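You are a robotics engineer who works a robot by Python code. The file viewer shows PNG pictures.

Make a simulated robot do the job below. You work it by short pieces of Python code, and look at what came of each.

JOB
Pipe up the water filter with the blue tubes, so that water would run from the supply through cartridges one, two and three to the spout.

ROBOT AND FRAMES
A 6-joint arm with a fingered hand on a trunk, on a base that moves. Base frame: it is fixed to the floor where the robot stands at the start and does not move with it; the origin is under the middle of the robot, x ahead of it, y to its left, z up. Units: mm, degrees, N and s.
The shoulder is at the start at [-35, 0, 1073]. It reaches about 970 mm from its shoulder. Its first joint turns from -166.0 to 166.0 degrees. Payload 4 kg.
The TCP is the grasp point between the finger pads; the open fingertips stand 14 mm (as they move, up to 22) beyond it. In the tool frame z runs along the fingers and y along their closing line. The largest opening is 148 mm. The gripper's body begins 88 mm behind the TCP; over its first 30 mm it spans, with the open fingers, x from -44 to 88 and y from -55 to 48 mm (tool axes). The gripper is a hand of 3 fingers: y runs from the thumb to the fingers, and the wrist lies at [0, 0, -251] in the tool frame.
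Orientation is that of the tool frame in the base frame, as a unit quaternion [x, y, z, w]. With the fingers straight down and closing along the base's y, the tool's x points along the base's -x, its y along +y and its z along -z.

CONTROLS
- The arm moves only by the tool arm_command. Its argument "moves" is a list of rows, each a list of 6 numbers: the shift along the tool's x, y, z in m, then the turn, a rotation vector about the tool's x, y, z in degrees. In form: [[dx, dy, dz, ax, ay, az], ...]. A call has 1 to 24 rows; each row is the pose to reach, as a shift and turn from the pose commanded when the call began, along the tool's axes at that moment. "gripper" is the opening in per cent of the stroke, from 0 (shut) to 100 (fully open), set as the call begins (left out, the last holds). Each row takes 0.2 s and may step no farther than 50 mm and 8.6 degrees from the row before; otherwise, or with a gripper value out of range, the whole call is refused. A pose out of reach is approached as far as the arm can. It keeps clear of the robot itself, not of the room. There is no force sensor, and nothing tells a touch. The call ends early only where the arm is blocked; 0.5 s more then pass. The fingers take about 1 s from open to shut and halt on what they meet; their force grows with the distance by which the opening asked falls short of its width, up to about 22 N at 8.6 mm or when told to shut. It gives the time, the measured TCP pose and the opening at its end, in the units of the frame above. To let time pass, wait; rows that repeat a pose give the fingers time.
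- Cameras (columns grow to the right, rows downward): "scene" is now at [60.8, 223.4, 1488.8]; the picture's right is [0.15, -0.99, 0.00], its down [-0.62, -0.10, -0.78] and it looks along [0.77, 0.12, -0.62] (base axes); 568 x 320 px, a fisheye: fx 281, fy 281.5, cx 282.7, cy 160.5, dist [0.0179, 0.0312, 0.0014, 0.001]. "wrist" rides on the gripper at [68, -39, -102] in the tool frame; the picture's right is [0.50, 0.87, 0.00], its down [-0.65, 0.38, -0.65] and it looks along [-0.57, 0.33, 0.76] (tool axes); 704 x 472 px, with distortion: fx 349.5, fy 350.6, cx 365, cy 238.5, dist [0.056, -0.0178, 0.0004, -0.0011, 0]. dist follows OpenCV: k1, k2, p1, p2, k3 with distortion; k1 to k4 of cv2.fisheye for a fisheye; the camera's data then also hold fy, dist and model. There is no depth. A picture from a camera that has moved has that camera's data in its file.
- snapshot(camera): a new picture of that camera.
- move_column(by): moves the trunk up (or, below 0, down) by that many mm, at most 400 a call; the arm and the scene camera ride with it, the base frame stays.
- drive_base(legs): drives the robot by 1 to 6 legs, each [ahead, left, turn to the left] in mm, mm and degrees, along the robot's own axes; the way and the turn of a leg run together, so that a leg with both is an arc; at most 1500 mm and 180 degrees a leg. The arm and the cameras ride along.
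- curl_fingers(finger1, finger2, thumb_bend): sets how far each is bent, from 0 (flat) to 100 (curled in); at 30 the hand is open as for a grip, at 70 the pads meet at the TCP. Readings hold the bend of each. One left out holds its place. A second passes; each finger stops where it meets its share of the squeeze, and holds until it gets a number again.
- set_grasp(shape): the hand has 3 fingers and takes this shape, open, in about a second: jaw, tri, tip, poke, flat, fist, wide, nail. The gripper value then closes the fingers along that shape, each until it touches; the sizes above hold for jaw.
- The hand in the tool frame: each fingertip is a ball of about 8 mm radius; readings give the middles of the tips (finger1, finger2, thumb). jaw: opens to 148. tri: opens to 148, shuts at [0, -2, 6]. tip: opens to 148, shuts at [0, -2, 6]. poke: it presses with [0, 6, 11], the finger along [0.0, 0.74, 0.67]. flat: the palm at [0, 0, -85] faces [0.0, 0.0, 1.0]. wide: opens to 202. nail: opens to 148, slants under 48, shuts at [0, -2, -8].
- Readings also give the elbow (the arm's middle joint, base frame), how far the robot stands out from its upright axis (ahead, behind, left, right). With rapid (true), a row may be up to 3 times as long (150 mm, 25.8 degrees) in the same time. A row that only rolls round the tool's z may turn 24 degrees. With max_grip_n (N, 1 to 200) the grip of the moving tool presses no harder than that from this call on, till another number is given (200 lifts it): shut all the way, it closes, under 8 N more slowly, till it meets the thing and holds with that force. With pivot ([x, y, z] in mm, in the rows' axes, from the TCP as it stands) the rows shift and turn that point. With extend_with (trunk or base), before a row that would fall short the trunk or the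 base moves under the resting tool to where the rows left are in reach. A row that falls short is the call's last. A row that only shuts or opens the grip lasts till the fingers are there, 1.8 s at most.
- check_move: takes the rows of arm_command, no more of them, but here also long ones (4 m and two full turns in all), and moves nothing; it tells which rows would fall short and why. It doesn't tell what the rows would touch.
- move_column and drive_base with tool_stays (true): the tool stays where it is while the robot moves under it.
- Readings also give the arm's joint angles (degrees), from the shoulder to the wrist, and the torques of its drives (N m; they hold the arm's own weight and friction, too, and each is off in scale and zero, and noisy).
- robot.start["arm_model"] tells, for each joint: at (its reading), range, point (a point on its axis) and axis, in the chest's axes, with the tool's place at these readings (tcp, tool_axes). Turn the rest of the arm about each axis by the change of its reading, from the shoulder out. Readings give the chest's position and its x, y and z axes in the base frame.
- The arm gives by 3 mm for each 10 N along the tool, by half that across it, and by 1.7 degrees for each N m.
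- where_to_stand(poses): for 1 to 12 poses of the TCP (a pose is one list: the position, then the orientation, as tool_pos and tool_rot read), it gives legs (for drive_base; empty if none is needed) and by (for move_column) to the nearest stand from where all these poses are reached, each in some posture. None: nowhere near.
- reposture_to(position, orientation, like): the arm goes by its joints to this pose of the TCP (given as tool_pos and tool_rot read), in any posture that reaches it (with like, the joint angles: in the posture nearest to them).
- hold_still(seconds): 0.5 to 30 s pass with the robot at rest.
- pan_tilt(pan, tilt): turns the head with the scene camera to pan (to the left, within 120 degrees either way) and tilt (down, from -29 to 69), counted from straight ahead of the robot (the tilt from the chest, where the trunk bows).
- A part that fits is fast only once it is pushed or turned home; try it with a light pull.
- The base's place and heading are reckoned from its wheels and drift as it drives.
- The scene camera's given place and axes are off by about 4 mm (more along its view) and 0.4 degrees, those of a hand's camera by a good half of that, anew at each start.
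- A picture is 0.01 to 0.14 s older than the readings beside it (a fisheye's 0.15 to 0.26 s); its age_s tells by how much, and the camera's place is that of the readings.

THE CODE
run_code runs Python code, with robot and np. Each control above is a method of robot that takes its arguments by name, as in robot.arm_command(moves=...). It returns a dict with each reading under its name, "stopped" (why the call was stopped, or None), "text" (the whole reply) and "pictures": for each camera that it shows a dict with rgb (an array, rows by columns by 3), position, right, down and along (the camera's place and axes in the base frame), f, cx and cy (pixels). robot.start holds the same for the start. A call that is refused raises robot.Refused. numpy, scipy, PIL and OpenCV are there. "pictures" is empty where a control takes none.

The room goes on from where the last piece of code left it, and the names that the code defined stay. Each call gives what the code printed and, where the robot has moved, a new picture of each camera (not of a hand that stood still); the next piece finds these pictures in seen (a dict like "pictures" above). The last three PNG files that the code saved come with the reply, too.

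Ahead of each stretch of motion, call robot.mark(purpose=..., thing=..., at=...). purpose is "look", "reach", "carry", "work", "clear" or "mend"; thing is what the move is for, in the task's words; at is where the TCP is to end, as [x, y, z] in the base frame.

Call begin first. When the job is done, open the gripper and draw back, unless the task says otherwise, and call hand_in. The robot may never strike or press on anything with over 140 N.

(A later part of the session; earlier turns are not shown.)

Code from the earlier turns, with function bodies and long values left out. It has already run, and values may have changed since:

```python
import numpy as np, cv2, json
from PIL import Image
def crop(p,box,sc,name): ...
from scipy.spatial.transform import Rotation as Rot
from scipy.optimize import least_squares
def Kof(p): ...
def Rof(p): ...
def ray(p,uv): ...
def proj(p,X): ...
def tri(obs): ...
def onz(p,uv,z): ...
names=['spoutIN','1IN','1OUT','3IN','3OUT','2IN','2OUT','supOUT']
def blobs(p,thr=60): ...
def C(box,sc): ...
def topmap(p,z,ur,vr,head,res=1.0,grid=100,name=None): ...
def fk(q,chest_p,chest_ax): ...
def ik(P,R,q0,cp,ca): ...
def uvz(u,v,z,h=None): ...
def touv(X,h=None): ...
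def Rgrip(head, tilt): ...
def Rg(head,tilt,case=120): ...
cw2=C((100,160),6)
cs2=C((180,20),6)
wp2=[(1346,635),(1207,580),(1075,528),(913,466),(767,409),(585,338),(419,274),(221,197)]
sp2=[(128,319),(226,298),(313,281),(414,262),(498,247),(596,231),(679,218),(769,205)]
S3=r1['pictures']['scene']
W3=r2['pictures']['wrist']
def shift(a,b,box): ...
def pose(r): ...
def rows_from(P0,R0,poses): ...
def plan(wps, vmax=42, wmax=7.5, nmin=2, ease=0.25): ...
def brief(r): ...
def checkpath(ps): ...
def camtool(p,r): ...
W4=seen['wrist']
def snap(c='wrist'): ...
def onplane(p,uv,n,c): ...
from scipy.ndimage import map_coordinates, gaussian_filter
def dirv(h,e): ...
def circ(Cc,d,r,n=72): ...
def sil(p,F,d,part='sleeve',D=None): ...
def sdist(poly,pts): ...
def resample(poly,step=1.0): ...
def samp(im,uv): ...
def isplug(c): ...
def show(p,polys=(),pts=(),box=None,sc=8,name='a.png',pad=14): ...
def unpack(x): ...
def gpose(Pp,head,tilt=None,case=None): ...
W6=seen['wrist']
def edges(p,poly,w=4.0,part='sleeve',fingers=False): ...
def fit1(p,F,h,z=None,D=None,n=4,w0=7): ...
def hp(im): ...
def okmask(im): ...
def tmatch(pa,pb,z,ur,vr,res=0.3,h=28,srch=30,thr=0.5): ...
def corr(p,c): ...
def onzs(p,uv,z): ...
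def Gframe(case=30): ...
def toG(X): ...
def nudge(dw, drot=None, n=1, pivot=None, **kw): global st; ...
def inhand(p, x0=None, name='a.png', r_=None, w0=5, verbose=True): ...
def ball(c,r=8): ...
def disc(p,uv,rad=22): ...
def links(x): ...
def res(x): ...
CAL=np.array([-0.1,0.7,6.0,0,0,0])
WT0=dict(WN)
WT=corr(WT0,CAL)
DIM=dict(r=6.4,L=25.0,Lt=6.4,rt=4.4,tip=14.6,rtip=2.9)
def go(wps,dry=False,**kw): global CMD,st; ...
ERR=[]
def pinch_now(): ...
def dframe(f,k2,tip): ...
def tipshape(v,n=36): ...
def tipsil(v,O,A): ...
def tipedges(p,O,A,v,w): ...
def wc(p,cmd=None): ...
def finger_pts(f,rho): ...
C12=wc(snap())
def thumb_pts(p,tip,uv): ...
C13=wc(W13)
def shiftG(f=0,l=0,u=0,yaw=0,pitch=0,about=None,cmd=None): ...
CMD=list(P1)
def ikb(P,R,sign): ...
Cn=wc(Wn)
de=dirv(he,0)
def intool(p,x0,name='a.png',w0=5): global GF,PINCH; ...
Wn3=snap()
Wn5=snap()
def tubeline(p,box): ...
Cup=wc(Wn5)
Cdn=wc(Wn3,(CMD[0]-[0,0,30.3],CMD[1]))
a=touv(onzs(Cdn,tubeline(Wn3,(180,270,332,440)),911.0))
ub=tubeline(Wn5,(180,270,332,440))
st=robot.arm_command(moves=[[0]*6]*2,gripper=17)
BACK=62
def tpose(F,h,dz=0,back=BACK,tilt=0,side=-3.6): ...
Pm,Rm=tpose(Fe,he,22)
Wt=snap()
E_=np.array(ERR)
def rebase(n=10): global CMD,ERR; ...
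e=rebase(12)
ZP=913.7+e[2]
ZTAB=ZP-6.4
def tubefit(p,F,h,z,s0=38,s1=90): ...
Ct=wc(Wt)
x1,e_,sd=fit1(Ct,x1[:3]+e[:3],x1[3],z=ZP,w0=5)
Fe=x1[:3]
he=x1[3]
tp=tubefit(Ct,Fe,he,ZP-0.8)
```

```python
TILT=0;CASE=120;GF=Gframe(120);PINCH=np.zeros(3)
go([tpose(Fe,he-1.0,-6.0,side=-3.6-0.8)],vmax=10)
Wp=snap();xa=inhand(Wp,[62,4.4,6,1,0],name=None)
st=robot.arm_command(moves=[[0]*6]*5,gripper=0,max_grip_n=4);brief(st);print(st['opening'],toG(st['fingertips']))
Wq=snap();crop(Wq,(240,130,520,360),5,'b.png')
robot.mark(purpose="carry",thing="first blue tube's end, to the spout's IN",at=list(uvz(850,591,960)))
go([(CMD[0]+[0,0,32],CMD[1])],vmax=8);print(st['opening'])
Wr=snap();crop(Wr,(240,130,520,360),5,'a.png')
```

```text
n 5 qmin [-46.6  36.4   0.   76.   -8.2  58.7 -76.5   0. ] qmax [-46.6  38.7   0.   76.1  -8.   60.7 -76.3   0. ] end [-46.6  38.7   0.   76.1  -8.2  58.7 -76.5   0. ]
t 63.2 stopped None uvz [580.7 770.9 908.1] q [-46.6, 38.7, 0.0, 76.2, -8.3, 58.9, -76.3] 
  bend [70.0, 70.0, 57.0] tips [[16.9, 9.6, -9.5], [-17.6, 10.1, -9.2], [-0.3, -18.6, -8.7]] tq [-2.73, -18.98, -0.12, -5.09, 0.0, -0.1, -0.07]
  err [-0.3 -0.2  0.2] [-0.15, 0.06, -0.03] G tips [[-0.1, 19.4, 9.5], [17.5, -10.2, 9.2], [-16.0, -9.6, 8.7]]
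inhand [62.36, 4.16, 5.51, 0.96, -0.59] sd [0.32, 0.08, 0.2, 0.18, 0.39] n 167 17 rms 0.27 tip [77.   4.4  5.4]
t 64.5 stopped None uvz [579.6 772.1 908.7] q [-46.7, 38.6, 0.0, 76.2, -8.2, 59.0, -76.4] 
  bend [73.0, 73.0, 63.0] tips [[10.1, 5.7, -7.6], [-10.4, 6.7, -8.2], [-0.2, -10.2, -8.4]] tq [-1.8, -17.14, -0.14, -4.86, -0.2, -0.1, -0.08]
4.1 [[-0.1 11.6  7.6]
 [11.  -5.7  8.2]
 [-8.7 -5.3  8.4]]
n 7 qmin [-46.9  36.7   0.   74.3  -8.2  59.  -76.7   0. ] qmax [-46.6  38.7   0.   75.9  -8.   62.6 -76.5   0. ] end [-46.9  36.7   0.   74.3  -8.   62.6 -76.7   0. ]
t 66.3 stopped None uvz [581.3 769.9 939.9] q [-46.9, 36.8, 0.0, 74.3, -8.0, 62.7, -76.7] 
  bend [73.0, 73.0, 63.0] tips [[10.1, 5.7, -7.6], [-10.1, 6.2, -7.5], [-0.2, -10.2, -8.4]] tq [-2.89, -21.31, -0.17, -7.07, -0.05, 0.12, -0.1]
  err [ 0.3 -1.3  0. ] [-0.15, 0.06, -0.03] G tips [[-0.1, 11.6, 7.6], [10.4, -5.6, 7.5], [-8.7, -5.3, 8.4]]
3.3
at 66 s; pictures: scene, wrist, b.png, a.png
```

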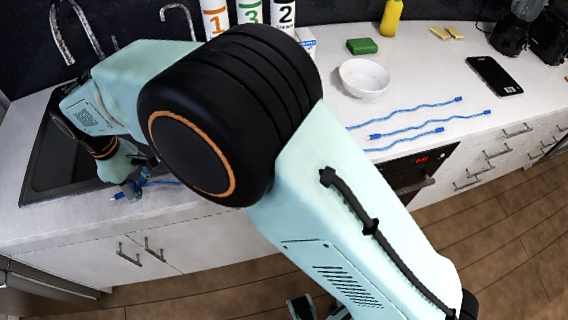

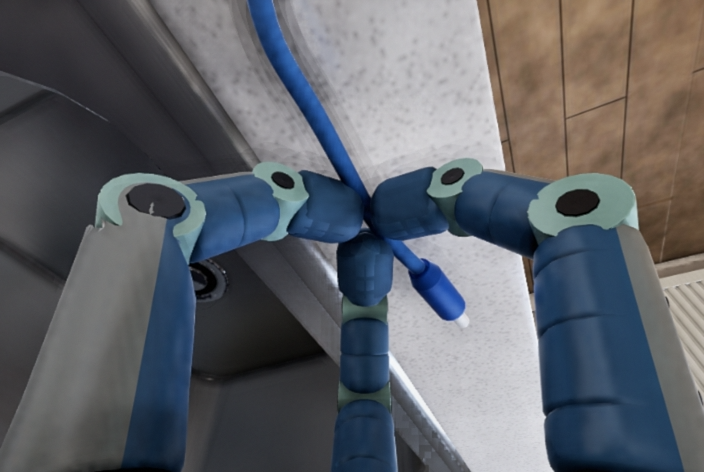

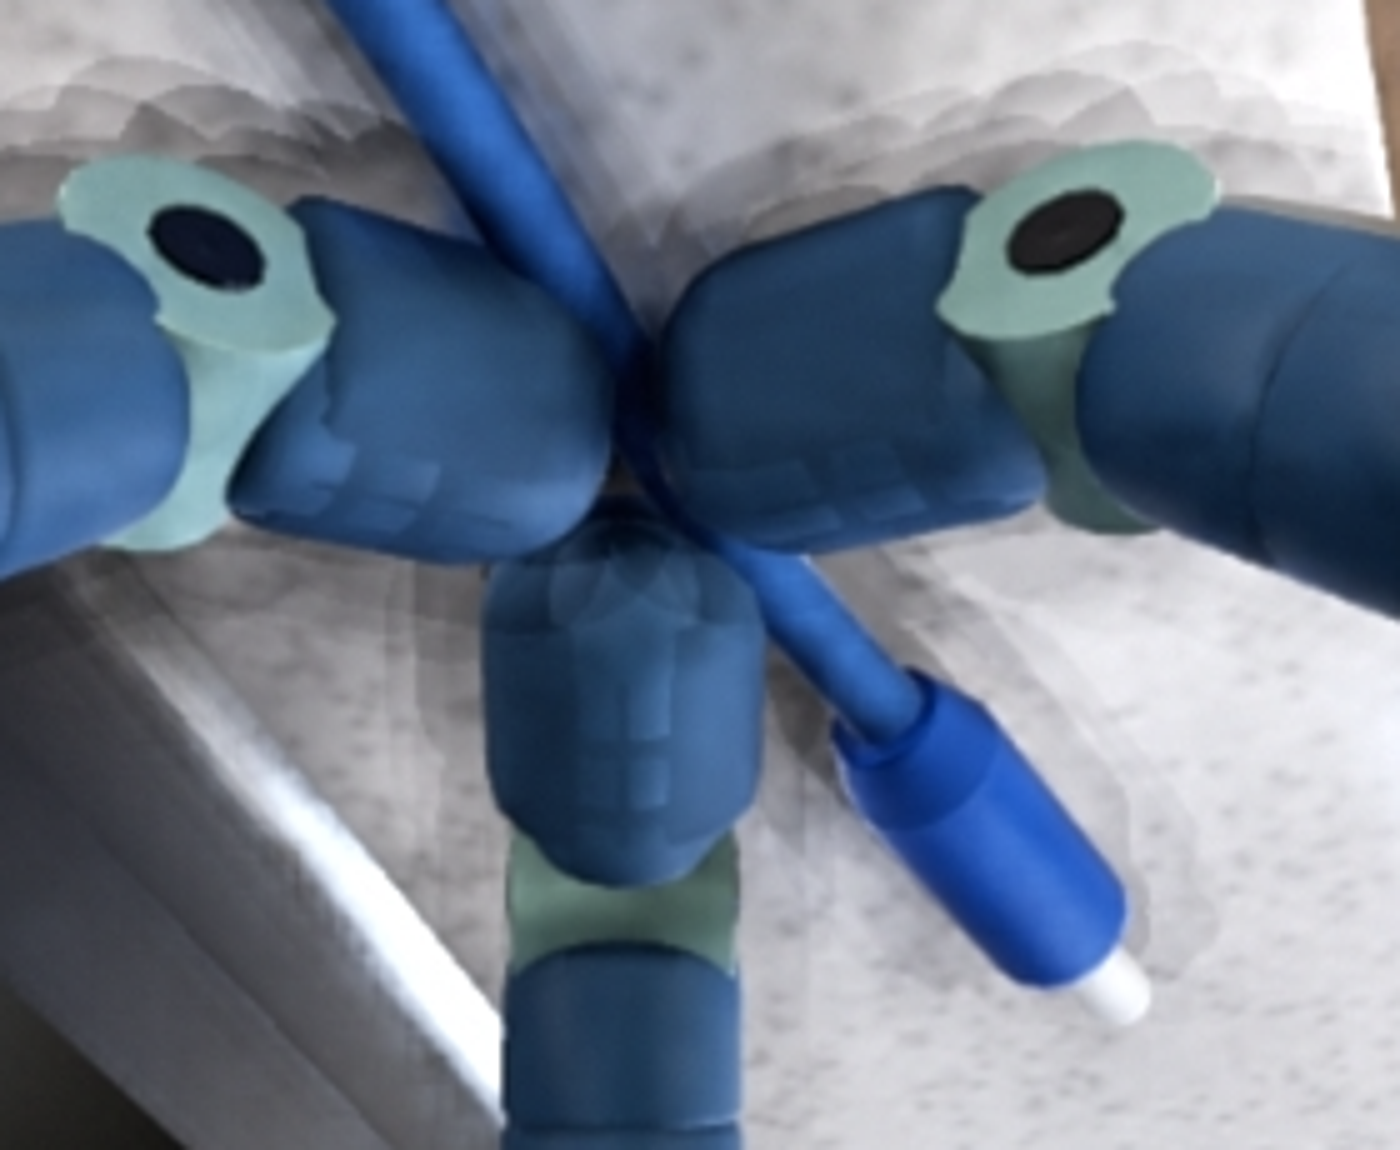

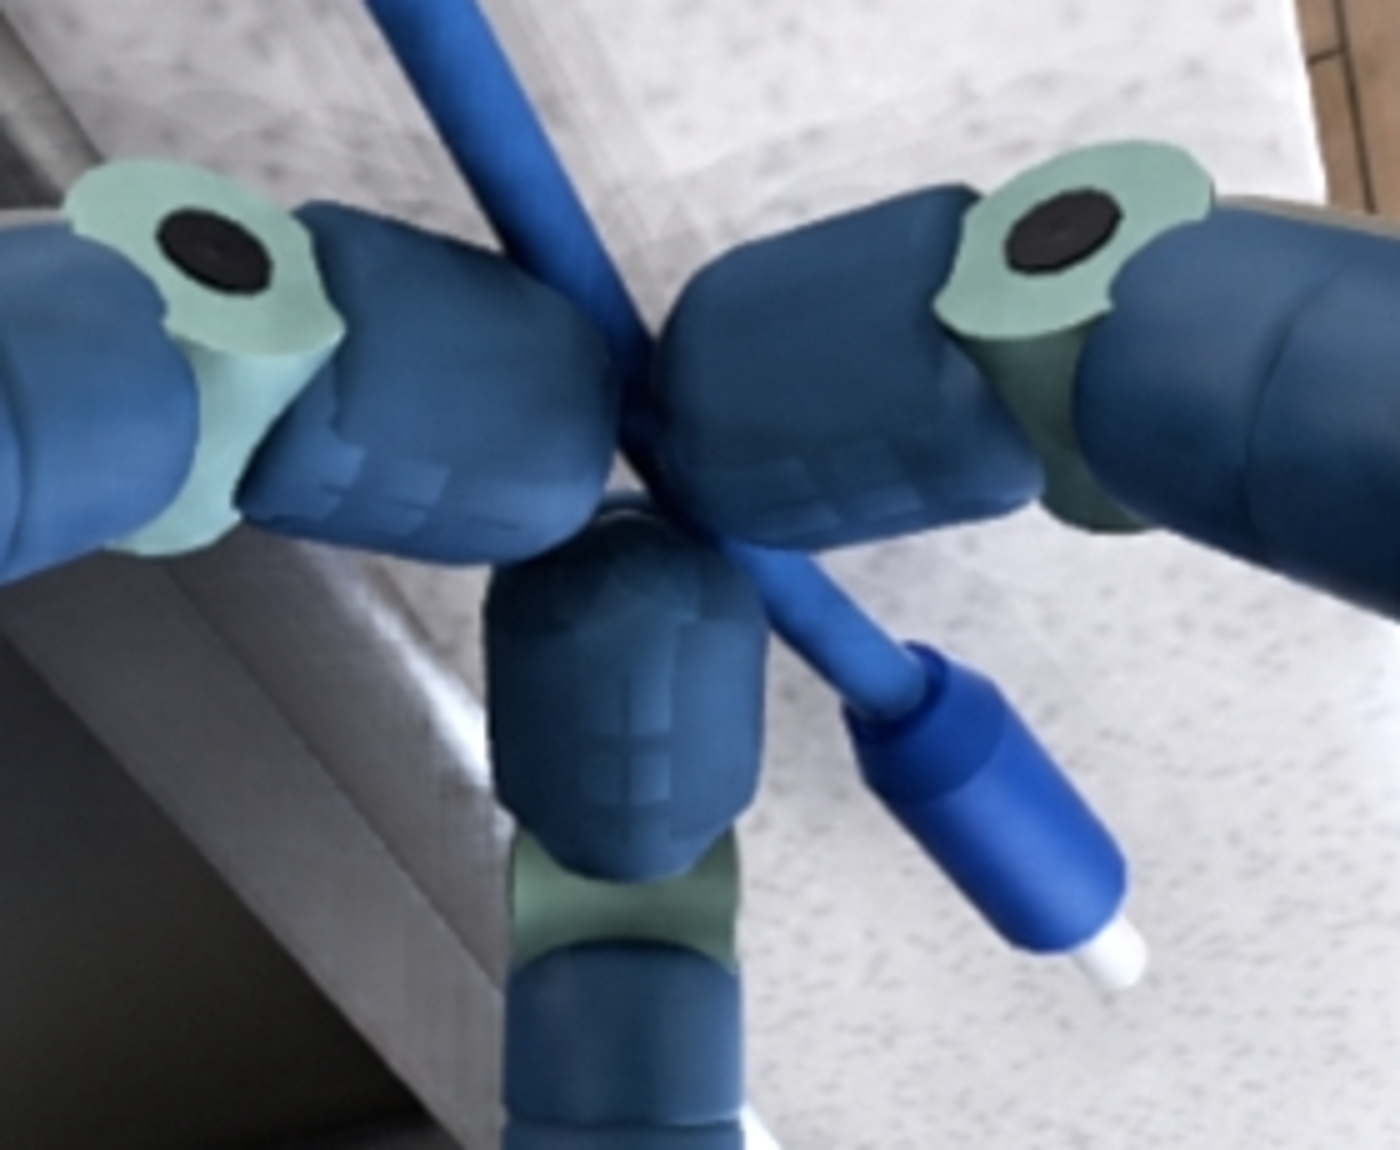

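```python
xq=inhand(Wq,[61,11,5.5,8,0],name=None,w0=8);xr=inhand(Wr,xq,w0=8)
# ports from the first wrist picture at this stand and the scene picture
W3c=corr(W3,CAL)
for n,c,d in zip(names,sp2,wp2):
    print(n,touv(onz(W3c,cw2(*d),ZTAB+54)),touv(onz(S3,cs2(*c),ZTAB+54)))
print(touv(onz(W3c,cw2(1430,545),ZTAB+1)),touv(onz(W3c,cw2(218,45),ZTAB+1)))
```

```text
inhand [61.63, 7.56, 4.39, 4.36, -0.07] sd [0.31, 0.07, 0.2, 0.18, 0.4] n 170 22 rms 0.26 tip [76.2  8.7  4.4]
inhand [62.79, 8.1, 0.22, 3.83, -1.61] sd [0.35, 0.07, 0.23, 0.2, 0.41] n 163 24 rms 0.22 tip [77.3  9.1 -0.2]
spoutIN [895.2 579.4 961.5] [897.5 592.1 961.5]
1IN [894.4 532.2 961.5] [896.9 543.6 961.5]
1OUT [893.7 489.6 961.5] [895.9 500.8 961.5]
3IN [893.6 440.3 961.5] [895.3 451.  961.5]
3OUT [892.9 398.1 961.5] [894.9 409.2 961.5]
2IN [892.2 348.5 961.5] [894.2 359.8 961.5]
2OUT [891.7 306.1 961.5] [894.  317.1 961.5]
supOUT [891.  258.6 961.5] [893.7 269.6 961.5]
[893.4 604.5 908.5] [888.8 234.2 908.5]
at 66 s; pictures: a.png
```

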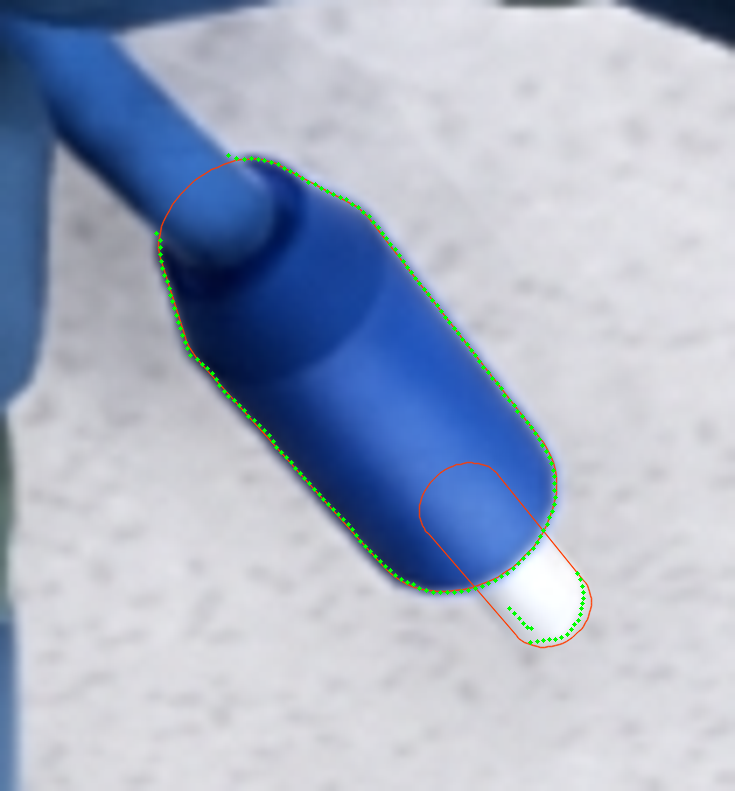

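```python
HP=12.3
PORT={n:uvz(u,v_,961.5) for n,u,v_ in zip(names,[895.5,895,894.4,894,893.4,892.8,892.3,891.7],[582,534.8,492.2,443,400.7,351.1,308.7,261.2])}
def Rypr(yaw,pitch): return Rot.from_euler('ZY',[yaw,-pitch],degrees=True).as_matrix()
def plugpose(x,tip,head=None,pitch=0):
    # tool pose that puts the plug's tip end at 'tip', pointing along head
    A=Rypr(HP if head is None else head,pitch)@Rypr(x[3],x[4]).T;R=A@GF.T
    return np.array(tip)-R@(PINCH+GF@(x[:3]+DIM['tip']*dirv(x[3],x[4]))),R
NP=dirv(HP,0)
tgt=plugpose(xr,PORT['spoutIN']-25*NP);print(touv(tgt[0]))
mid=(uvz(665,660,958),Rg(13+50,0.8,120))
go([mid,tgt],vmax=26,wmax=7)
Wa=snap();xa=inhand(Wa,xr,w0=8)
```

```text
[792.7 579.4 959.5]
n 17 qmin [-46.3  32.6   0.   45.6  -7.9  61.8 -75.1   0. ] qmax [-21.8  47.6   0.   77.4  -4.3  76.3  -3.5   0. ] end [-21.8  47.6   0.   45.6  -4.3  76.3  -3.5   0. ]
t 70.1 stopped None uvz [793.4 580.1 958.1] q [-21.7, 47.7, 0.0, 45.6, -4.3, 76.4, -3.6] 
  bend [73.0, 73.0, 63.0] tips [[10.5, 4.9, -7.6], [-9.1, 6.5, -6.8], [0.7, -10.2, -7.4]] tq [-1.93, -24.94, -0.15, -7.05, -0.01, -0.05, -0.14]
  err [ 0.7  0.7 -1.4] [-0.12, 0.19, -0.07] G tips [[-1.0, 11.5, 7.6], [10.2, -4.6, 6.8], [-9.2, -4.5, 7.4]]
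inhand [60.11, 8.78, 1.36, 3.05, -4.9] sd [0.36, 0.07, 0.24, 0.19, 0.41] n 160 6 rms 0.19 tip [74.6  9.6  0.1]
at 70 s; pictures: scene, wrist, a.png
```

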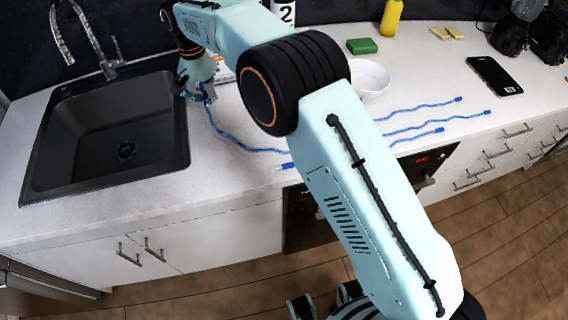

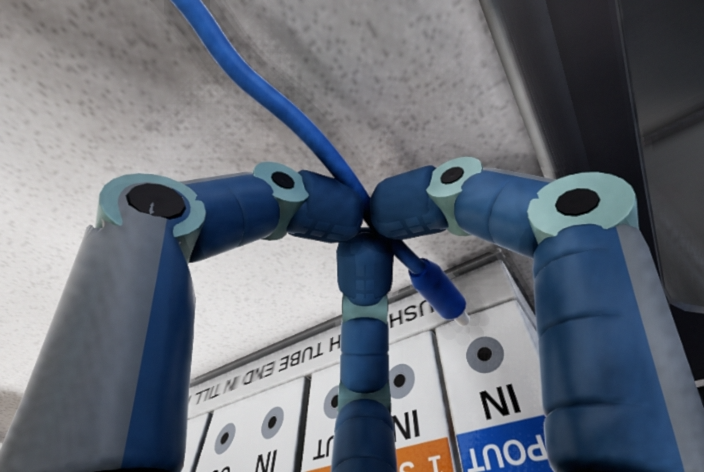

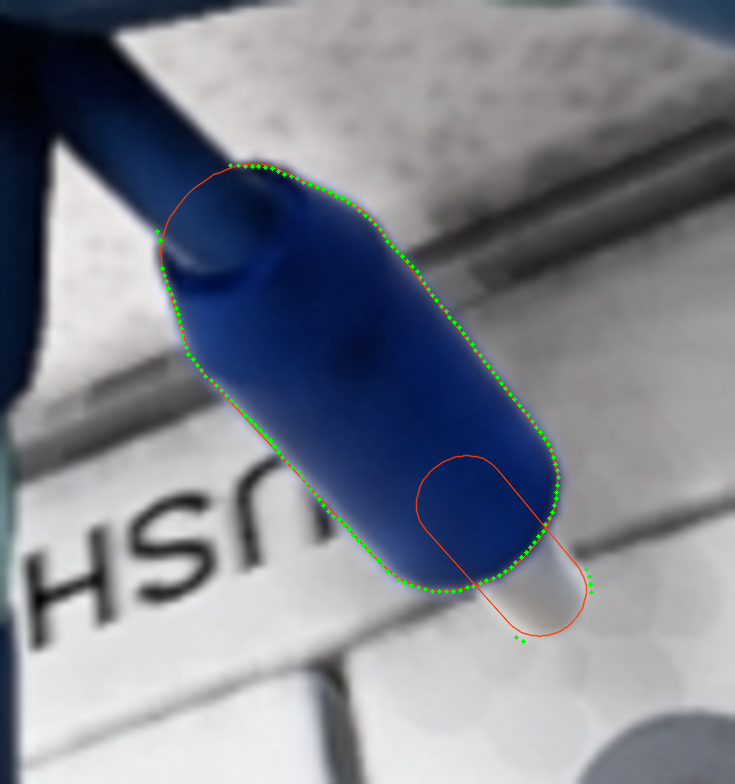

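```python
Ca=wc(Wa);CA=[(W3c,'far'),(Ca,'a')]
def facemap(p,O,hd,w,h,res=0.25):
    n=dirv(hd,0);l=np.array([-n[1],n[0],0]);a=np.arange(w[1],w[0],-res);b=np.arange(h[1],h[0],-res);B,A=np.meshgrid(b,a,indexing='ij')
    uv=proj(p,(O+A[...,None]*l+B[...,None]*[0,0,1.]).reshape(-1,3)).reshape(len(b),len(a),2).astype(np.float32)
    return cv2.remap(p['rgb'],uv[...,0],uv[...,1],cv2.INTER_CUBIC)
def ring(p,Cc,hd=None,r0=9.0,w=3.5):
    n=dirv(HP if hd is None else hd,0);l=np.array([-n[1],n[0],0]);ez=np.array([0,0,1.]);c=np.zeros(2);r=r0
    for it in range(4):
        th=np.linspace(0,2*np.pi,90,endpoint=False);dv=np.c_[np.cos(th),np.sin(th)];rs=np.arange(r-w-1.5,r+w+1.5,0.1)
        q=c+dv[:,None,:]*rs[None,:,None];X=Cc+q[...,:1]*l+q[...,1:]*ez;col=samp(p['rgb'],proj(p,X.reshape(-1,3))).reshape(90,-1,3);pts=[]
        for k_,cl in enumerate(col):
            g=np.gradient(gaussian_filter(cl[:,0],3));g[:15]=0;g[-15:]=0;j=g.argmax();ci,co=cl[j-14],cl[j+14]
            if g[j]>1.0 and ci[0]>50 and abs(ci[2]-ci[0])<42 and abs(co[2]-co[0])<22 and co[0]>1.2*ci[0]:
                ww=np.clip(g[j-8:j+9]-.4*g[j],0,None);pts.append(c+dv[k_]*(rs[j-8:j+9]@ww/ww.sum()))
        pts=np.array(pts)
        o=least_squares(lambda x:np.linalg.norm(pts-x[:2],axis=1)-x[2],np.r_[c,r],loss='cauchy',f_scale=.15);c,r=o.x[:2],o.x[2];w=max(w*.6,1.2)
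    return Cc+c[0]*l+c[1]*ez,r,len(pts),np.median(np.abs(o.fun))
def onface(p,uv,O=None): return onplane(p,uv,NP,(PORT['spoutIN'] if O is None else O)@NP)
RA={}
for n,uv in [('spoutIN',(485,355)),('1IN',(399,381)),('1OUT',(337,401)),('3IN',(272,422)),('3OUT',(225,437))]:
    X,r,k,md=ring(Ca,onface(Ca,uv));RA[n]=proj(Ca,X);print(n,touv(X),round(r,2),k,round(md,2))
im=facemap(Ca,PORT['spoutIN'],HP,(-230,50),(-70,50),0.2);Image.fromarray(im).save('a.png')
crop(Wa,(400,230,540,390),8,'b.png')
```

```text
spoutIN [895.5 580.7 964.7] 9.38 90 0.03
1IN [894.9 531.8 964.5] 9.37 63 0.02
1OUT [894.4 488.1 964.3] 9.39 48 0.02
3IN [893.7 437.  964.1] 9.36 90 0.03
3OUT [893.2 393.3 964. ] 9.36 90 0.05
at 70 s; pictures: a.png, b.png
```

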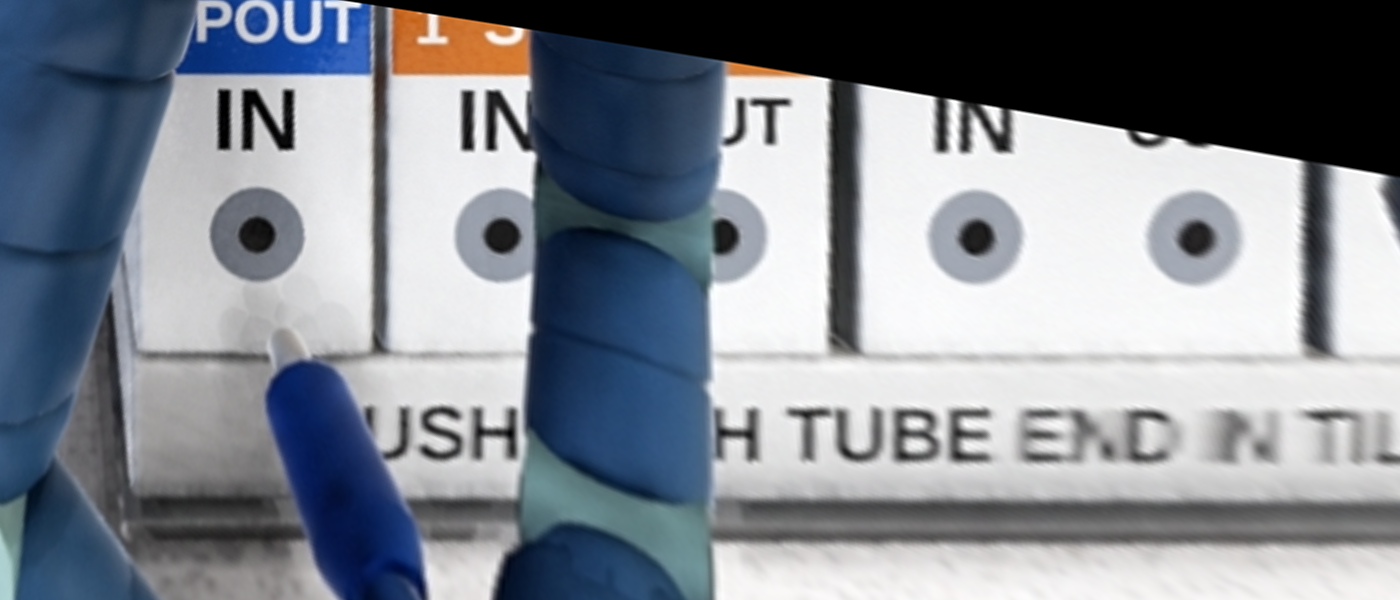

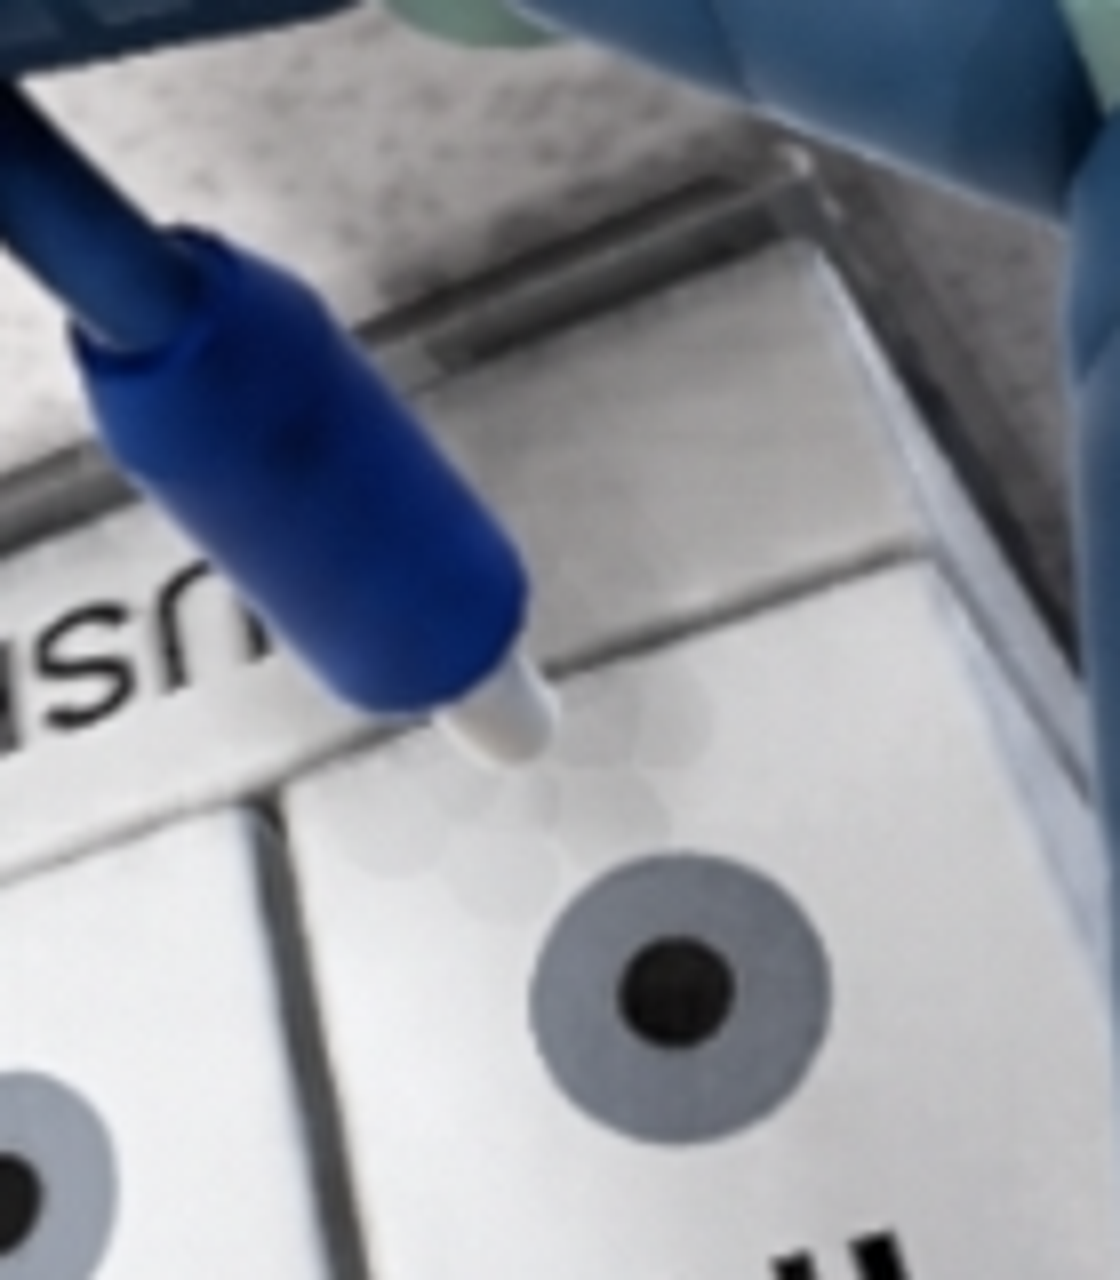

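```python
def camat(cmd,c,dp=np.zeros(6)):
    q=corr(WT0,c);P,R=cmd;R=Rot.from_rotvec(np.radians(dp[3:])).as_matrix()@R;P=P+dp[:3]
    o_=dict(q);o_['position']=P+R@q['position']
    for k in('right','down','along'): o_[k]=R@q[k]
    return o_
def cmdof(p):   # tool pose belonging to a picture's stated camera pose
    R=Rof(p)@Rof(WT0).T;return p['position']-R@WT0['position'],R
def cmdwc(q): R=Rof(q)@Rof(WT).T;return q['position']-R@WT['position'],R
def rb(cmd): return cmd[0]+e[:3],Rot.from_rotvec(np.radians(e[3:])).as_matrix()@cmd[1]
DIM0=dict(DIM)
V={'W3':(cmdof(W3),1.3),'W4':(cmdof(W4),1.3),'W6':(cmdof(W6),1.3),'C12':(rb(cmdwc(C12)),.6),'C13':(rb(cmdwc(C13)),.6),'Cn':(rb(cmdwc(Cn)),.6),'Cup':(rb(cmdwc(Cup)),.6),'Ct':(cmdwc(Ct),.6),'Ca':(cmdwc(Ca),.9),'Cr':(None,.6)}
PIC={'W3':W3,'W4':W4,'W6':W6,'C12':C12,'C13':C13,'Cn':Cn,'Cup':Cup,'Ct':Ct,'Ca':Ca,'Cr':Wr}
Pt,Rt=tpose(Fe,he-1.0,26.0,side=-4.4);V['Cr']=((Pt,Rt),.6)
def cam0(k): return dict(camat(V[k][0],CAL),rgb=PIC[k]['rgb'])
TM=[]
for a_,b_,vr in [('W4','W6',(800,1000)),('W6','C12',(830,1000)),('C12','C13',(830,1000)),('W6','Cn',(760,950)),('Cn','Cup',(700,900)),('Ct','Cr',(700,950)),('W4','Ct',(800,950)),('Cn','Ct',(700,900))]:
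    M=tmatch(cam0(a_),cam0(b_),907.5,(520,620),vr,thr=0.75);print(a_,b_,len(M))
    if len(M)>5: M=M[::max(1,len(M)//20)];TM.append((a_,b_,np.array([m[0] for m in M]),np.array([m[1] for m in M])))
PE=[]
for k,g,h0 in [('W4',uvz(568,857,913),108.8),('W6',uvz(568,857,913),108.8),('C13',uvz(571,831.5,914),109.5),('Cn',uvz(571,829.6,914),109),('Ct',Fe,110.4)]:
    c_=cam0(k);x1,e_,sd=fit1(c_,g,h0,w0=9,n=5);print(k,touv(x1[:3]),x1[3],len(e_),round(sd,2));PE.append((k,x1,e_[::3]))
R3={}
for n,d in zip(names,wp2):
    X,r,k,md=ring(cam0('W3'),onface(cam0('W3'),cw2(*d)));R3[n]=proj(cam0('W3'),X);print(n,touv(X),round(r,2),k,round(md,2),R3[n]-cw2(*d))
```

```text
W4 W6 75
W6 C12 99
C12 C13 94
W6 Cn 11
Cn Cup 29
Ct Cr 71
W4 Ct 52
Cn Ct 24
W4 [568.4 855.6 913.1] 108.84349771112522 197 0.29
W6 [569.1 855.5 912.6] 108.785449307975 178 0.15
C13 [571.  831.5 914.2] 109.05932813999505 136 0.18
Cn [571.4 829.8 913.8] 108.71906088202397 164 0.14
Ct [569.8 833.4 912.9] 110.59006147658472 133 0.26
spoutIN [895.5 579.4 961.5] 8.82 90 0.32 [-0.1  0.1]
1IN [894.9 532.1 961.4] 8.74 90 0.28 [-0.1  0.1]
1OUT [894.4 489.7 961.6] 8.83 90 0.22 [-0.   0.3]
3IN [893.8 440.3 961.8] 8.92 90 0.28 [-0.   0.2]
3OUT [893.3 398.  961.5] 8.59 90 0.22 [-0.   0.1]
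2IN [892.6 348.6 961.5] 8.84 90 0.2 [0.  0.2]
2OUT [892.1 306.2 961.4] 8.78 90 0.16 [0.1 0.2]
supOUT [891.6 258.7 961.3] 8.97 90 0.12 [0.1 0.2]
at 70 s; pictures: none, as the robot has not moved
```

```python
# lower edge of the filter's dark foot in the near picture
FE=[]
for a_ in np.arange(-215,-95,10.):
    zs=np.arange(-68,-52,.1);l_=np.array([-NP[1],NP[0],0]);X=PORT['spoutIN']+a_*l_+zs[:,None]*[0,0,1.];uv=proj(Ca,X);g=-np.gradient(gaussian_filter(samp(Wa['rgb'],uv)[:,1],4));FE.append(uv[g.argmax()])
FE=np.array(FE)
ks=list(V);nk=len(ks)
def unp(x):
    c=x[:6];cams={k:camat(V[k][0],c,x[30+6*i:36+6*i]) for i,k in enumerate(ks)};return cams
def portsof(x):
    u0,v0,pz,hd,a_,b_,c_=x[8:15];n=dirv(hd,0);l=np.array([-n[1],n[0],0]);s_=np.cumsum([0,a_,b_,c_,b_,c_,b_,a_]);return {nm:uvz(u0,v0,pz)-l*t for nm,t in zip(names,s_)},n
def resB(x):
    cams=unp(x);k_,zt=x[6:8];D={a:b*k_ for a,b in DIM0.items()};out=[]
    for a_,b_,ua,ub in TM: out.append((onzs(cams[a_],ua,zt)-onzs(cams[b_],ub,zt))[:,:2].ravel()/0.2)
    pl={'W4':x[16:19],'W6':x[16:19],'C13':x[19:22],'Cn':x[19:22],'Ct':x[22:25]}
    for k,x1,e_ in PE:
        q=pl[k];F=np.array([q[0],q[1],zt+D['r']]);out.append(sdist(sil(cams[k],F,dirv(q[2],0),D=D),e_)/1.0)
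    pp,n=portsof(x)
    for nm,uv in R3.items(): out.append((proj(cams['W3'],pp[nm])-uv)/0.25)
    for nm,uv in RA.items(): out.append((proj(cams['Ca'],pp[nm])-uv)/0.25)
    out.append(((onzs(cams['Ca'],FE,zt)-pp['spoutIN'])@n+x[15])/1.0);out.append([(x[15]-2.5)/1.5])
    o_=links(np.r_[x[:6],x[25:27]]);wt=np.r_[.3,np.ones(len(o_)-1)]
    out+=[wt*(np.hypot(*(o_[:,:2]-o_[:,2:4]).T)-x[27])/0.35,(np.hypot(*(o_[:,2:4]-o_[:,4:]).T)-x[28])/0.6,(x[25:27]-[11,10])/1.5]
    out+=[x[:2]/2,[x[2]/5],x[3:6]/.25]
    for i,k in enumerate(ks): out+=[x[30+6*i:33+6*i]/V[k][1],x[33+6*i:36+6*i]/0.12]
    return np.concatenate(out)
x0=np.r_[CAL,1,907.5,890,581,968,12.3,47,42,49,2.5,PE[0][1][:2],108.8,PE[2][1][:2],109.3,PE[4][1][:2],110.4,10,9.5,34,23.2,0,np.zeros(6*nk)]
o=least_squares(resB,x0,loss='soft_l1',max_nfev=40);xB=o.x;sd=np.sqrt(np.diag(np.linalg.pinv(o.jac.T@o.jac)))
for nm,sl in [('cal',slice(0,6)),('k,zt',slice(6,8)),('filter',slice(8,16))]: print(nm,xB[sl].round(3).tolist(),sd[sl].round(2).tolist())
print(xB[30:].reshape(-1,6).round(2).tolist(),np.std(o.fun))
```

```text
cal [-0.505, 0.673, 8.273, -0.149, 0.297, -0.272] [0.23, 0.48, 1.13, 0.07, 0.09, 0.12]
k,zt [0.965, 910.11] [0.01, 0.79]
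filter [890.573, 582.075, 966.796, 12.507, 46.873, 41.723, 48.758, 1.922] [1.31, 1.0, 1.09, 0.22, 0.27, 0.22, 0.26, 1.27]
[[-0.45, 0.16, 0.02, 0.02, 0.02, -0.01], [-1.39, 0.22, 0.31, 0.08, -0.02, -0.04], [-1.28, 0.13, 0.12, 0.03, 0.07, 0.05], [0.48, 0.18, 0.02, -0.08, -0.03, -0.07], [0.37, 0.08, -0.61, -0.06, -0.02, -0.31], [-0.29, -0.25, -0.09, 0.07, 0.04, 0.14], [0.2, 0.08, 0.2, 0.02, -0.02, 0.03], [-0.86, -0.36, 0.6, -0.04, 0.1, 0.15], [0.21, -0.07, -0.23, -0.05, 0.0, 0.03], [0.3, 0.14, -0.12, -0.1, -0.04, -0.05]] 0.3403514735456874
at 70 s; pictures: none, as the robot has not moved
```

```python
CAL=xB[:6].copy();WT=corr(WT0,CAL);DIM={a:b*xB[6] for a,b in DIM0.items()};ZTAB=xB[7];ZP=ZTAB+DIM['r'];HP=xB[11];NP=dirv(HP,0);LP=np.array([-NP[1],NP[0],0])
PORT,_=portsof(xB);print(DIM)
def tipedge(q,F,d,w=3.0):
    # outline of the white tip near its end, either polarity
    pts,n=resample(sil(q,F,d,'tip'),0.8);c=proj(q,F+DIM['tip']*d);dr=c-proj(q,F);dr/=np.linalg.norm(dr);k=((pts-c)@dr>-5);pts,n=pts[k],n[k]
    t=np.arange(-w-2,w+2.01,.25);cols=samp(q['rgb'],pts[:,None]+t[None,:,None]*n[:,None]);out=[]
    for P_,n_,cl in zip(pts,n,cols):
        if (cl[4:-4,2]-cl[4:-4,0]).max()>45: continue
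        g=np.abs(np.gradient(gaussian_filter(cl@[.3,.59,.11],1.5)));g0=g.copy();g[np.abs(t)>w]=0;j=g.argmax()
        if g[j]>1.0 and abs(t[j])<w-.2: ww=np.clip(g0[j-4:j+5]-.4*g[j],0,None);out.append(P_+n_*(t[j-4:j+5]@ww/ww.sum()))
    return np.array(out).reshape(-1,2)
def inhand2(p,x0,fwd=None,name='a.png',w0=5,sf=0.4,verbose=True):
    q=dict(WT,rgb=p['rgb']);x=np.array(x0,float);FD=lambda x:(PINCH+GF@x[:3],GF@dirv(x[3],x[4]))
    for it in range(6):
        F,d=FD(x);w=w0 if it<3 else 2.5
        e_=edges(q,sil(q,F,d),w);t_=tipedge(q,F,d) if it>2 else np.zeros((0,2))
        def res(x):
            F,d=FD(x);return np.r_[sdist(sil(q,F,d),e_),0.7*sdist(sil(q,F,d,'tip'),t_) if len(t_) else []]
        def res2(x):
            r_=res(x);r_=np.sign(r_)*np.sqrt(2*0.0625*(np.sqrt(1+r_**2/0.0625)-1))
            return np.r_[r_,[] if fwd is None else [(x[0]-fwd)/sf]]
        o=least_squares(res2,x);x=o.x
    F,d=FD(x)
    if name: show(q,[sil(q,F,d),sil(q,F,d,'tip')],[e_,t_],name=name,pad=24,sc=7)
    if verbose: print('inhand',np.round(x,2).tolist(),'n',len(e_),len(t_),'rms',np.std(o.fun).round(2),'tip',toG(F+DIM['tip']*d))
    return x
xp=inhand2(Wp,[62,4,7,1,0],name=None);xq=inhand2(Wq,[61,7.5,6,4,0],name=None)
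for fw in (None,xq[0]):
    xr=inhand2(Wr,[61,8,2,4,-3],fw,name='b.png',sf=.15);xa=inhand2(Wa,[61,8,2,4,-3],fw,sf=.15)
def port_seen(p,nm,cmd=None,others=True):
    # port in the commanded frame: its ray, at the depth that gives the ring its 9 mm radius
    c_=wc(p,cmd);X,r,k,md=ring(c_,PORT[nm]);X2=c_['position']+(X-c_['position'])*RR/r
    print(nm,'on plane',touv(X),'r',round(r,3),k,round(md,2),'by size',touv(X2));return X,X2
RR=9.0;RR=np.mean([ring(dict(unp(xB)['Ca'],rgb=Wa['rgb']),PORT[n])[1] for n in('spoutIN','3IN','3OUT')]);print(RR)
X,X2=port_seen(Wa,'spoutIN');print('port in hand',toG(CMD[1].T@(X-CMD[0])),toG(CMD[1].T@(X2-CMD[0])),'axis',toG(CMD[1].T@NP).round(3).tolist())
```

```text
{'r': np.float64(6.178281521871), 'L': np.float64(24.13391219480859), 'Lt': np.float64(6.178281521871), 'rt': np.float64(4.247568546286312), 'tip': np.float64(14.094204721768216), 'rtip': np.float64(2.7995338145977966)}
inhand [59.32, 5.05, 7.39, 1.21, -0.92] n 167 23 rms 0.22 tip [73.4  5.4  7.2]
inhand [58.39, 8.34, 6.38, 4.41, -0.84] n 169 30 rms 0.22 tip [72.4  9.4  6.2]
inhand [59.4, 8.89, 2.45, 3.93, -2.27] n 163 33 rms 0.23 tip [73.4  9.9  1.9]
inhand [57.06, 9.52, 3.42, 3.35, -5.18] n 160 33 rms 0.23 tip [71.1 10.3  2.1]
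inhand [58.42, 9.07, 3.12, 3.66, -2.95] n 164 33 rms 0.24 tip [72.5 10.   2.4]
inhand [58.34, 9.3, 2.52, 3.74, -4.35] n 159 33 rms 0.25 tip [72.4 10.2  1.4]
8.955764748412653
spoutIN on plane [890.6 582.1 967. ] r 9.005 90 0.02 by size [889.7 582.3 967.5]
port in hand [97.5 10.5  4.7] [96.6 10.6  5.2] axis [0.997, 0.07, -0.028]
at 70 s; pictures: b.png, a.png
```

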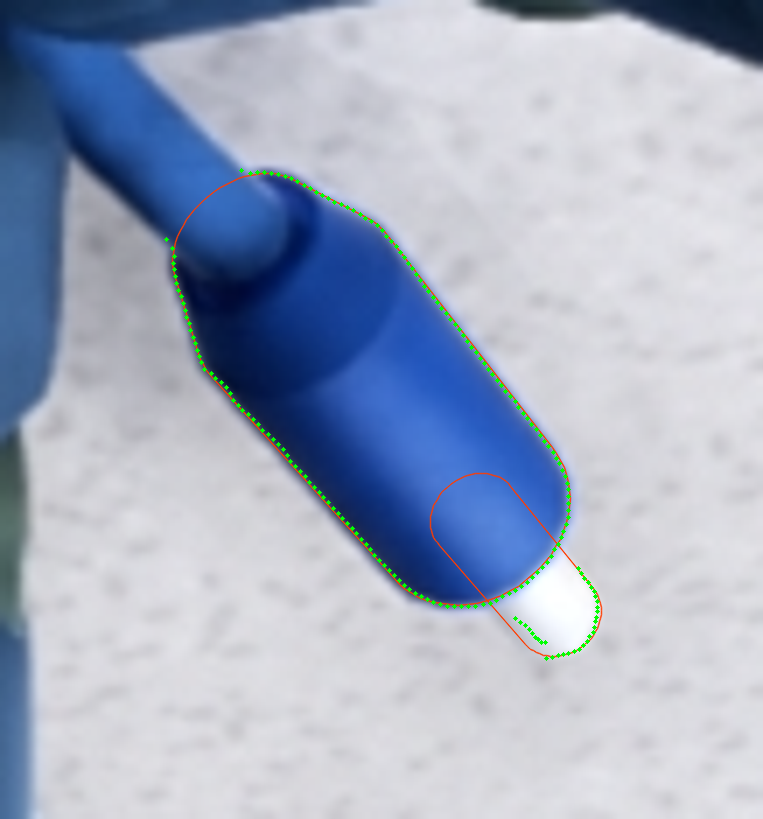

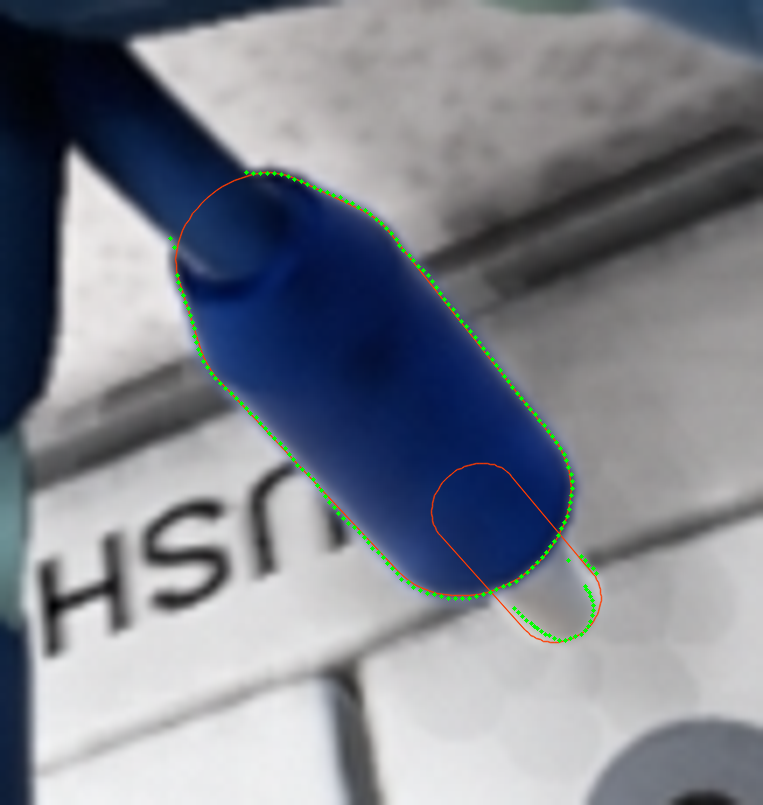

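```python
xh=np.array([58.5,9.2,2.7,3.7,-3.5]);Pt=(X+X2)/2
go([plugpose(xh,Pt-6*NP)],vmax=8)
def look(nm,x,fwd=None,name='a.png'):
    p=snap();c_=wc(p);x=inhand2(p,x,fwd,name=None,sf=.15)
    try: X,X2=port_seen(p,nm)
    except Exception as ex: X=X2=PORT[nm]
    F=CMD[0]+CMD[1]@(PINCH+GF@x[:3]);d=CMD[1]@GF@dirv(x[3],x[4]);T=F+DIM['tip']*d;B=np.array([NP,LP,[0,0,1]])
    print('tip-port (fwd,left,up)',B@(T-X),B@(T-X2),'dir yaw,pitch',np.degrees(B@d)[1:])
    c=proj(c_,X);box=(int(c[0]-75),int(c[1]-80),int(c[0]+45),int(c[1]+40));box=tuple(np.clip(box,0,[704,472,704,472]).tolist())
    a=show(c_,[sil(c_,F,d),sil(c_,F,d,'tip'),proj(c_,circ(X,NP,RR))],box=box,sc=6,name=None)[0];b=show(c_,[],box=box,sc=6,name=None)[0]
    Image.fromarray(np.hstack([a,b])).save(name);return p,x,X,X2
Wb,xb,X,X2=look('spoutIN',xh,58.5)
```

```text
n 5 qmin [-21.8  47.8   0.   40.2  -4.9  76.4  -4.4   0. ] qmax [-21.3  50.2   0.   45.1  -4.4  77.3  -3.6   0. ] end [-21.3  50.2   0.   40.2  -4.9  77.3  -4.4   0. ]
t 71.6 stopped None uvz [810.1 576.8 959.6] q [-21.3, 49.8, 0.0, 41.2, -4.9, 76.8, -4.2] 
  bend [73.0, 73.0, 63.0] tips [[10.5, 4.9, -7.6], [-9.1, 6.5, -6.8], [0.7, -10.2, -7.4]] tq [-1.57, -24.49, -0.13, -7.65, 0.01, 0.03, -0.1]
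  err [-1.2 -0.6 -1.3] [-0.03, 0.15, -0.14] G tips [[-1.0, 11.5, 7.6], [10.2, -4.6, 6.8], [-9.2, -4.5, 7.4]]
inhand [58.46, 9.37, 2.77, 3.91, -2.99] n 161 33 rms 0.19 tip [72.5 10.3  2. ]
spoutIN on plane [890.6 582.9 967.7] r 8.929 78 0.03 by size [891.  582.7 967.4]
tip-port (fwd,left,up) [-6.5 -0.4 -0.3] [-6.9 -0.3 -0. ] dir yaw,pitch [0.2 0.5]
at 72 s; pictures: scene, wrist, a.png
```

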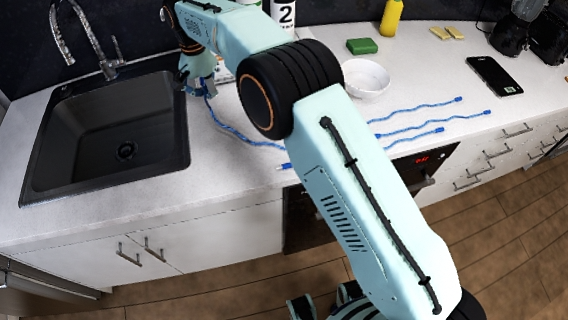

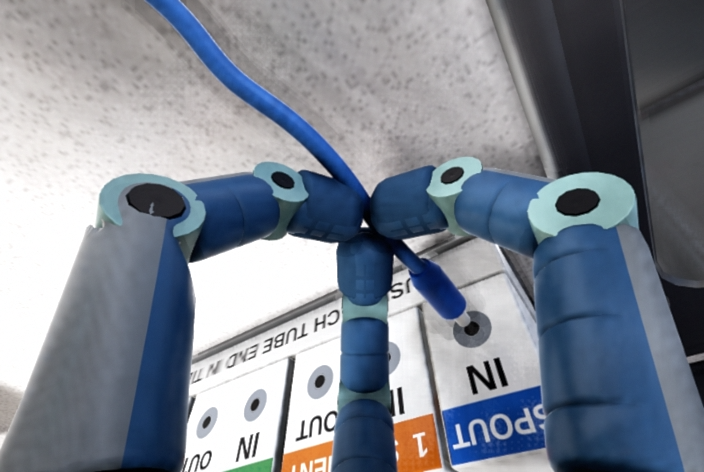

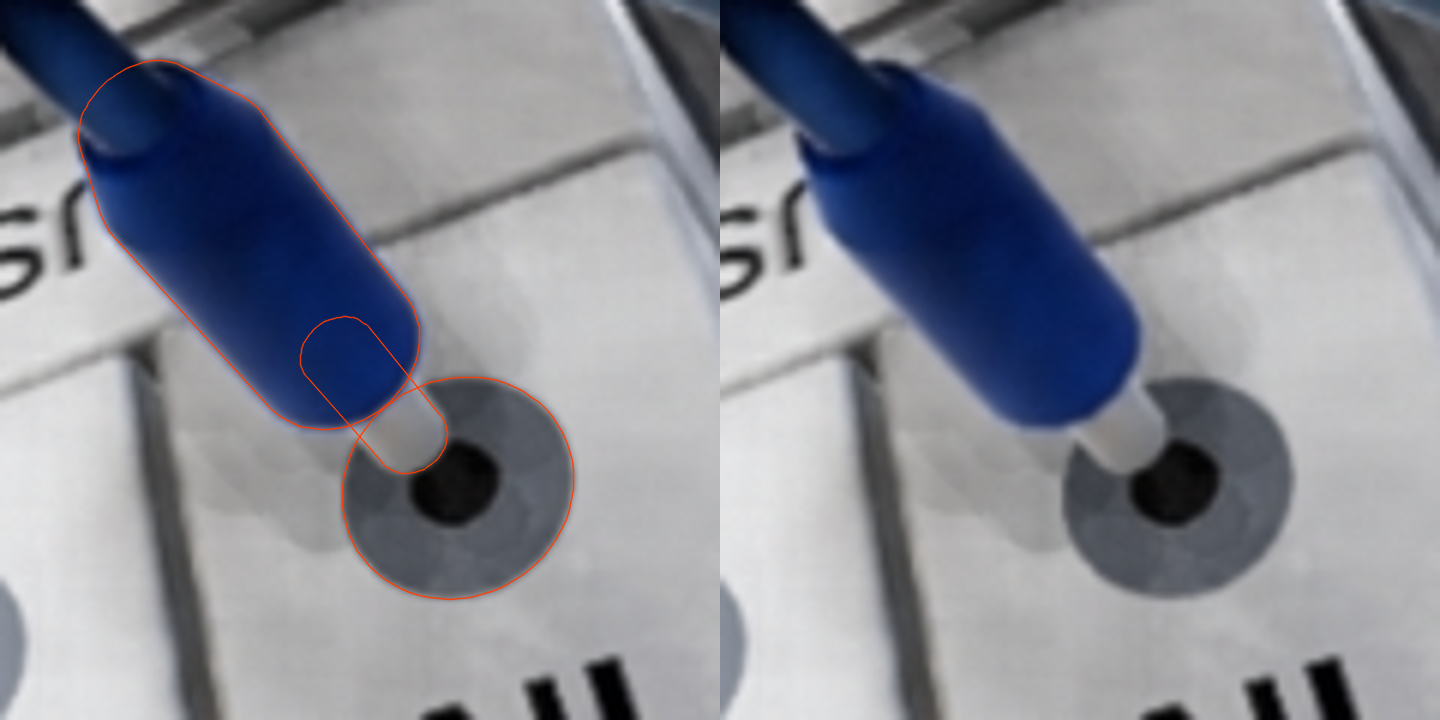

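```python
def mv(f=0,l=0,u=0,**kw):
    kw.setdefault('vmax',5)
    return go([(CMD[0]+f*NP+l*LP+[0,0,u],CMD[1])],**kw)
robot.mark(purpose="work",thing="push the first tube's end into the spout's IN",at=list(CMD[0]+21*NP))
mv(13.5,0.35,0.15)
Wc,xc1,X,X2=look('spoutIN',xb,58.5)
```

```text
n 5 qmin [-21.3  50.7   0.   30.1  -4.9  77.8  -5.2   0. ] qmax [-21.   55.2   0.   39.2  -4.7  82.4  -4.5   0. ] end [-21.   55.2   0.   30.1  -4.7  82.4  -5.2   0. ]
t 72.8 stopped None uvz [823.5 577.  959.8] q [-20.9, 55.0, 0.0, 31.0, -4.7, 81.9, -5.1] 
  bend [73.0, 73.0, 63.0] tips [[10.6, 5.2, -7.3], [-8.6, 5.1, -7.7], [0.7, -10.2, -7.4]] tq [-0.88, -26.52, -0.13, -8.07, -0.27, -0.82, -0.11]
  err [-1.3 -0.7 -1.3] [-0.03, 0.15, -0.14] G tips [[-0.8, 11.8, 7.3], [8.7, -4.9, 7.7], [-9.2, -4.5, 7.4]]
inhand [58.44, 8.52, 1.72, 3.63, -2.25] n 159 27 rms 0.32 tip [72.5  9.4  1.2]
spoutIN on plane [890.6 582.2 967.6] r 8.941 64 0.02 by size [890.8 582.1 967.5]
tip-port (fwd,left,up) [ 7.  -0.3 -0.9] [ 6.8 -0.2 -0.8] dir yaw,pitch [-0.1  1.3]
at 73 s; pictures: scene, wrist, a.png
```

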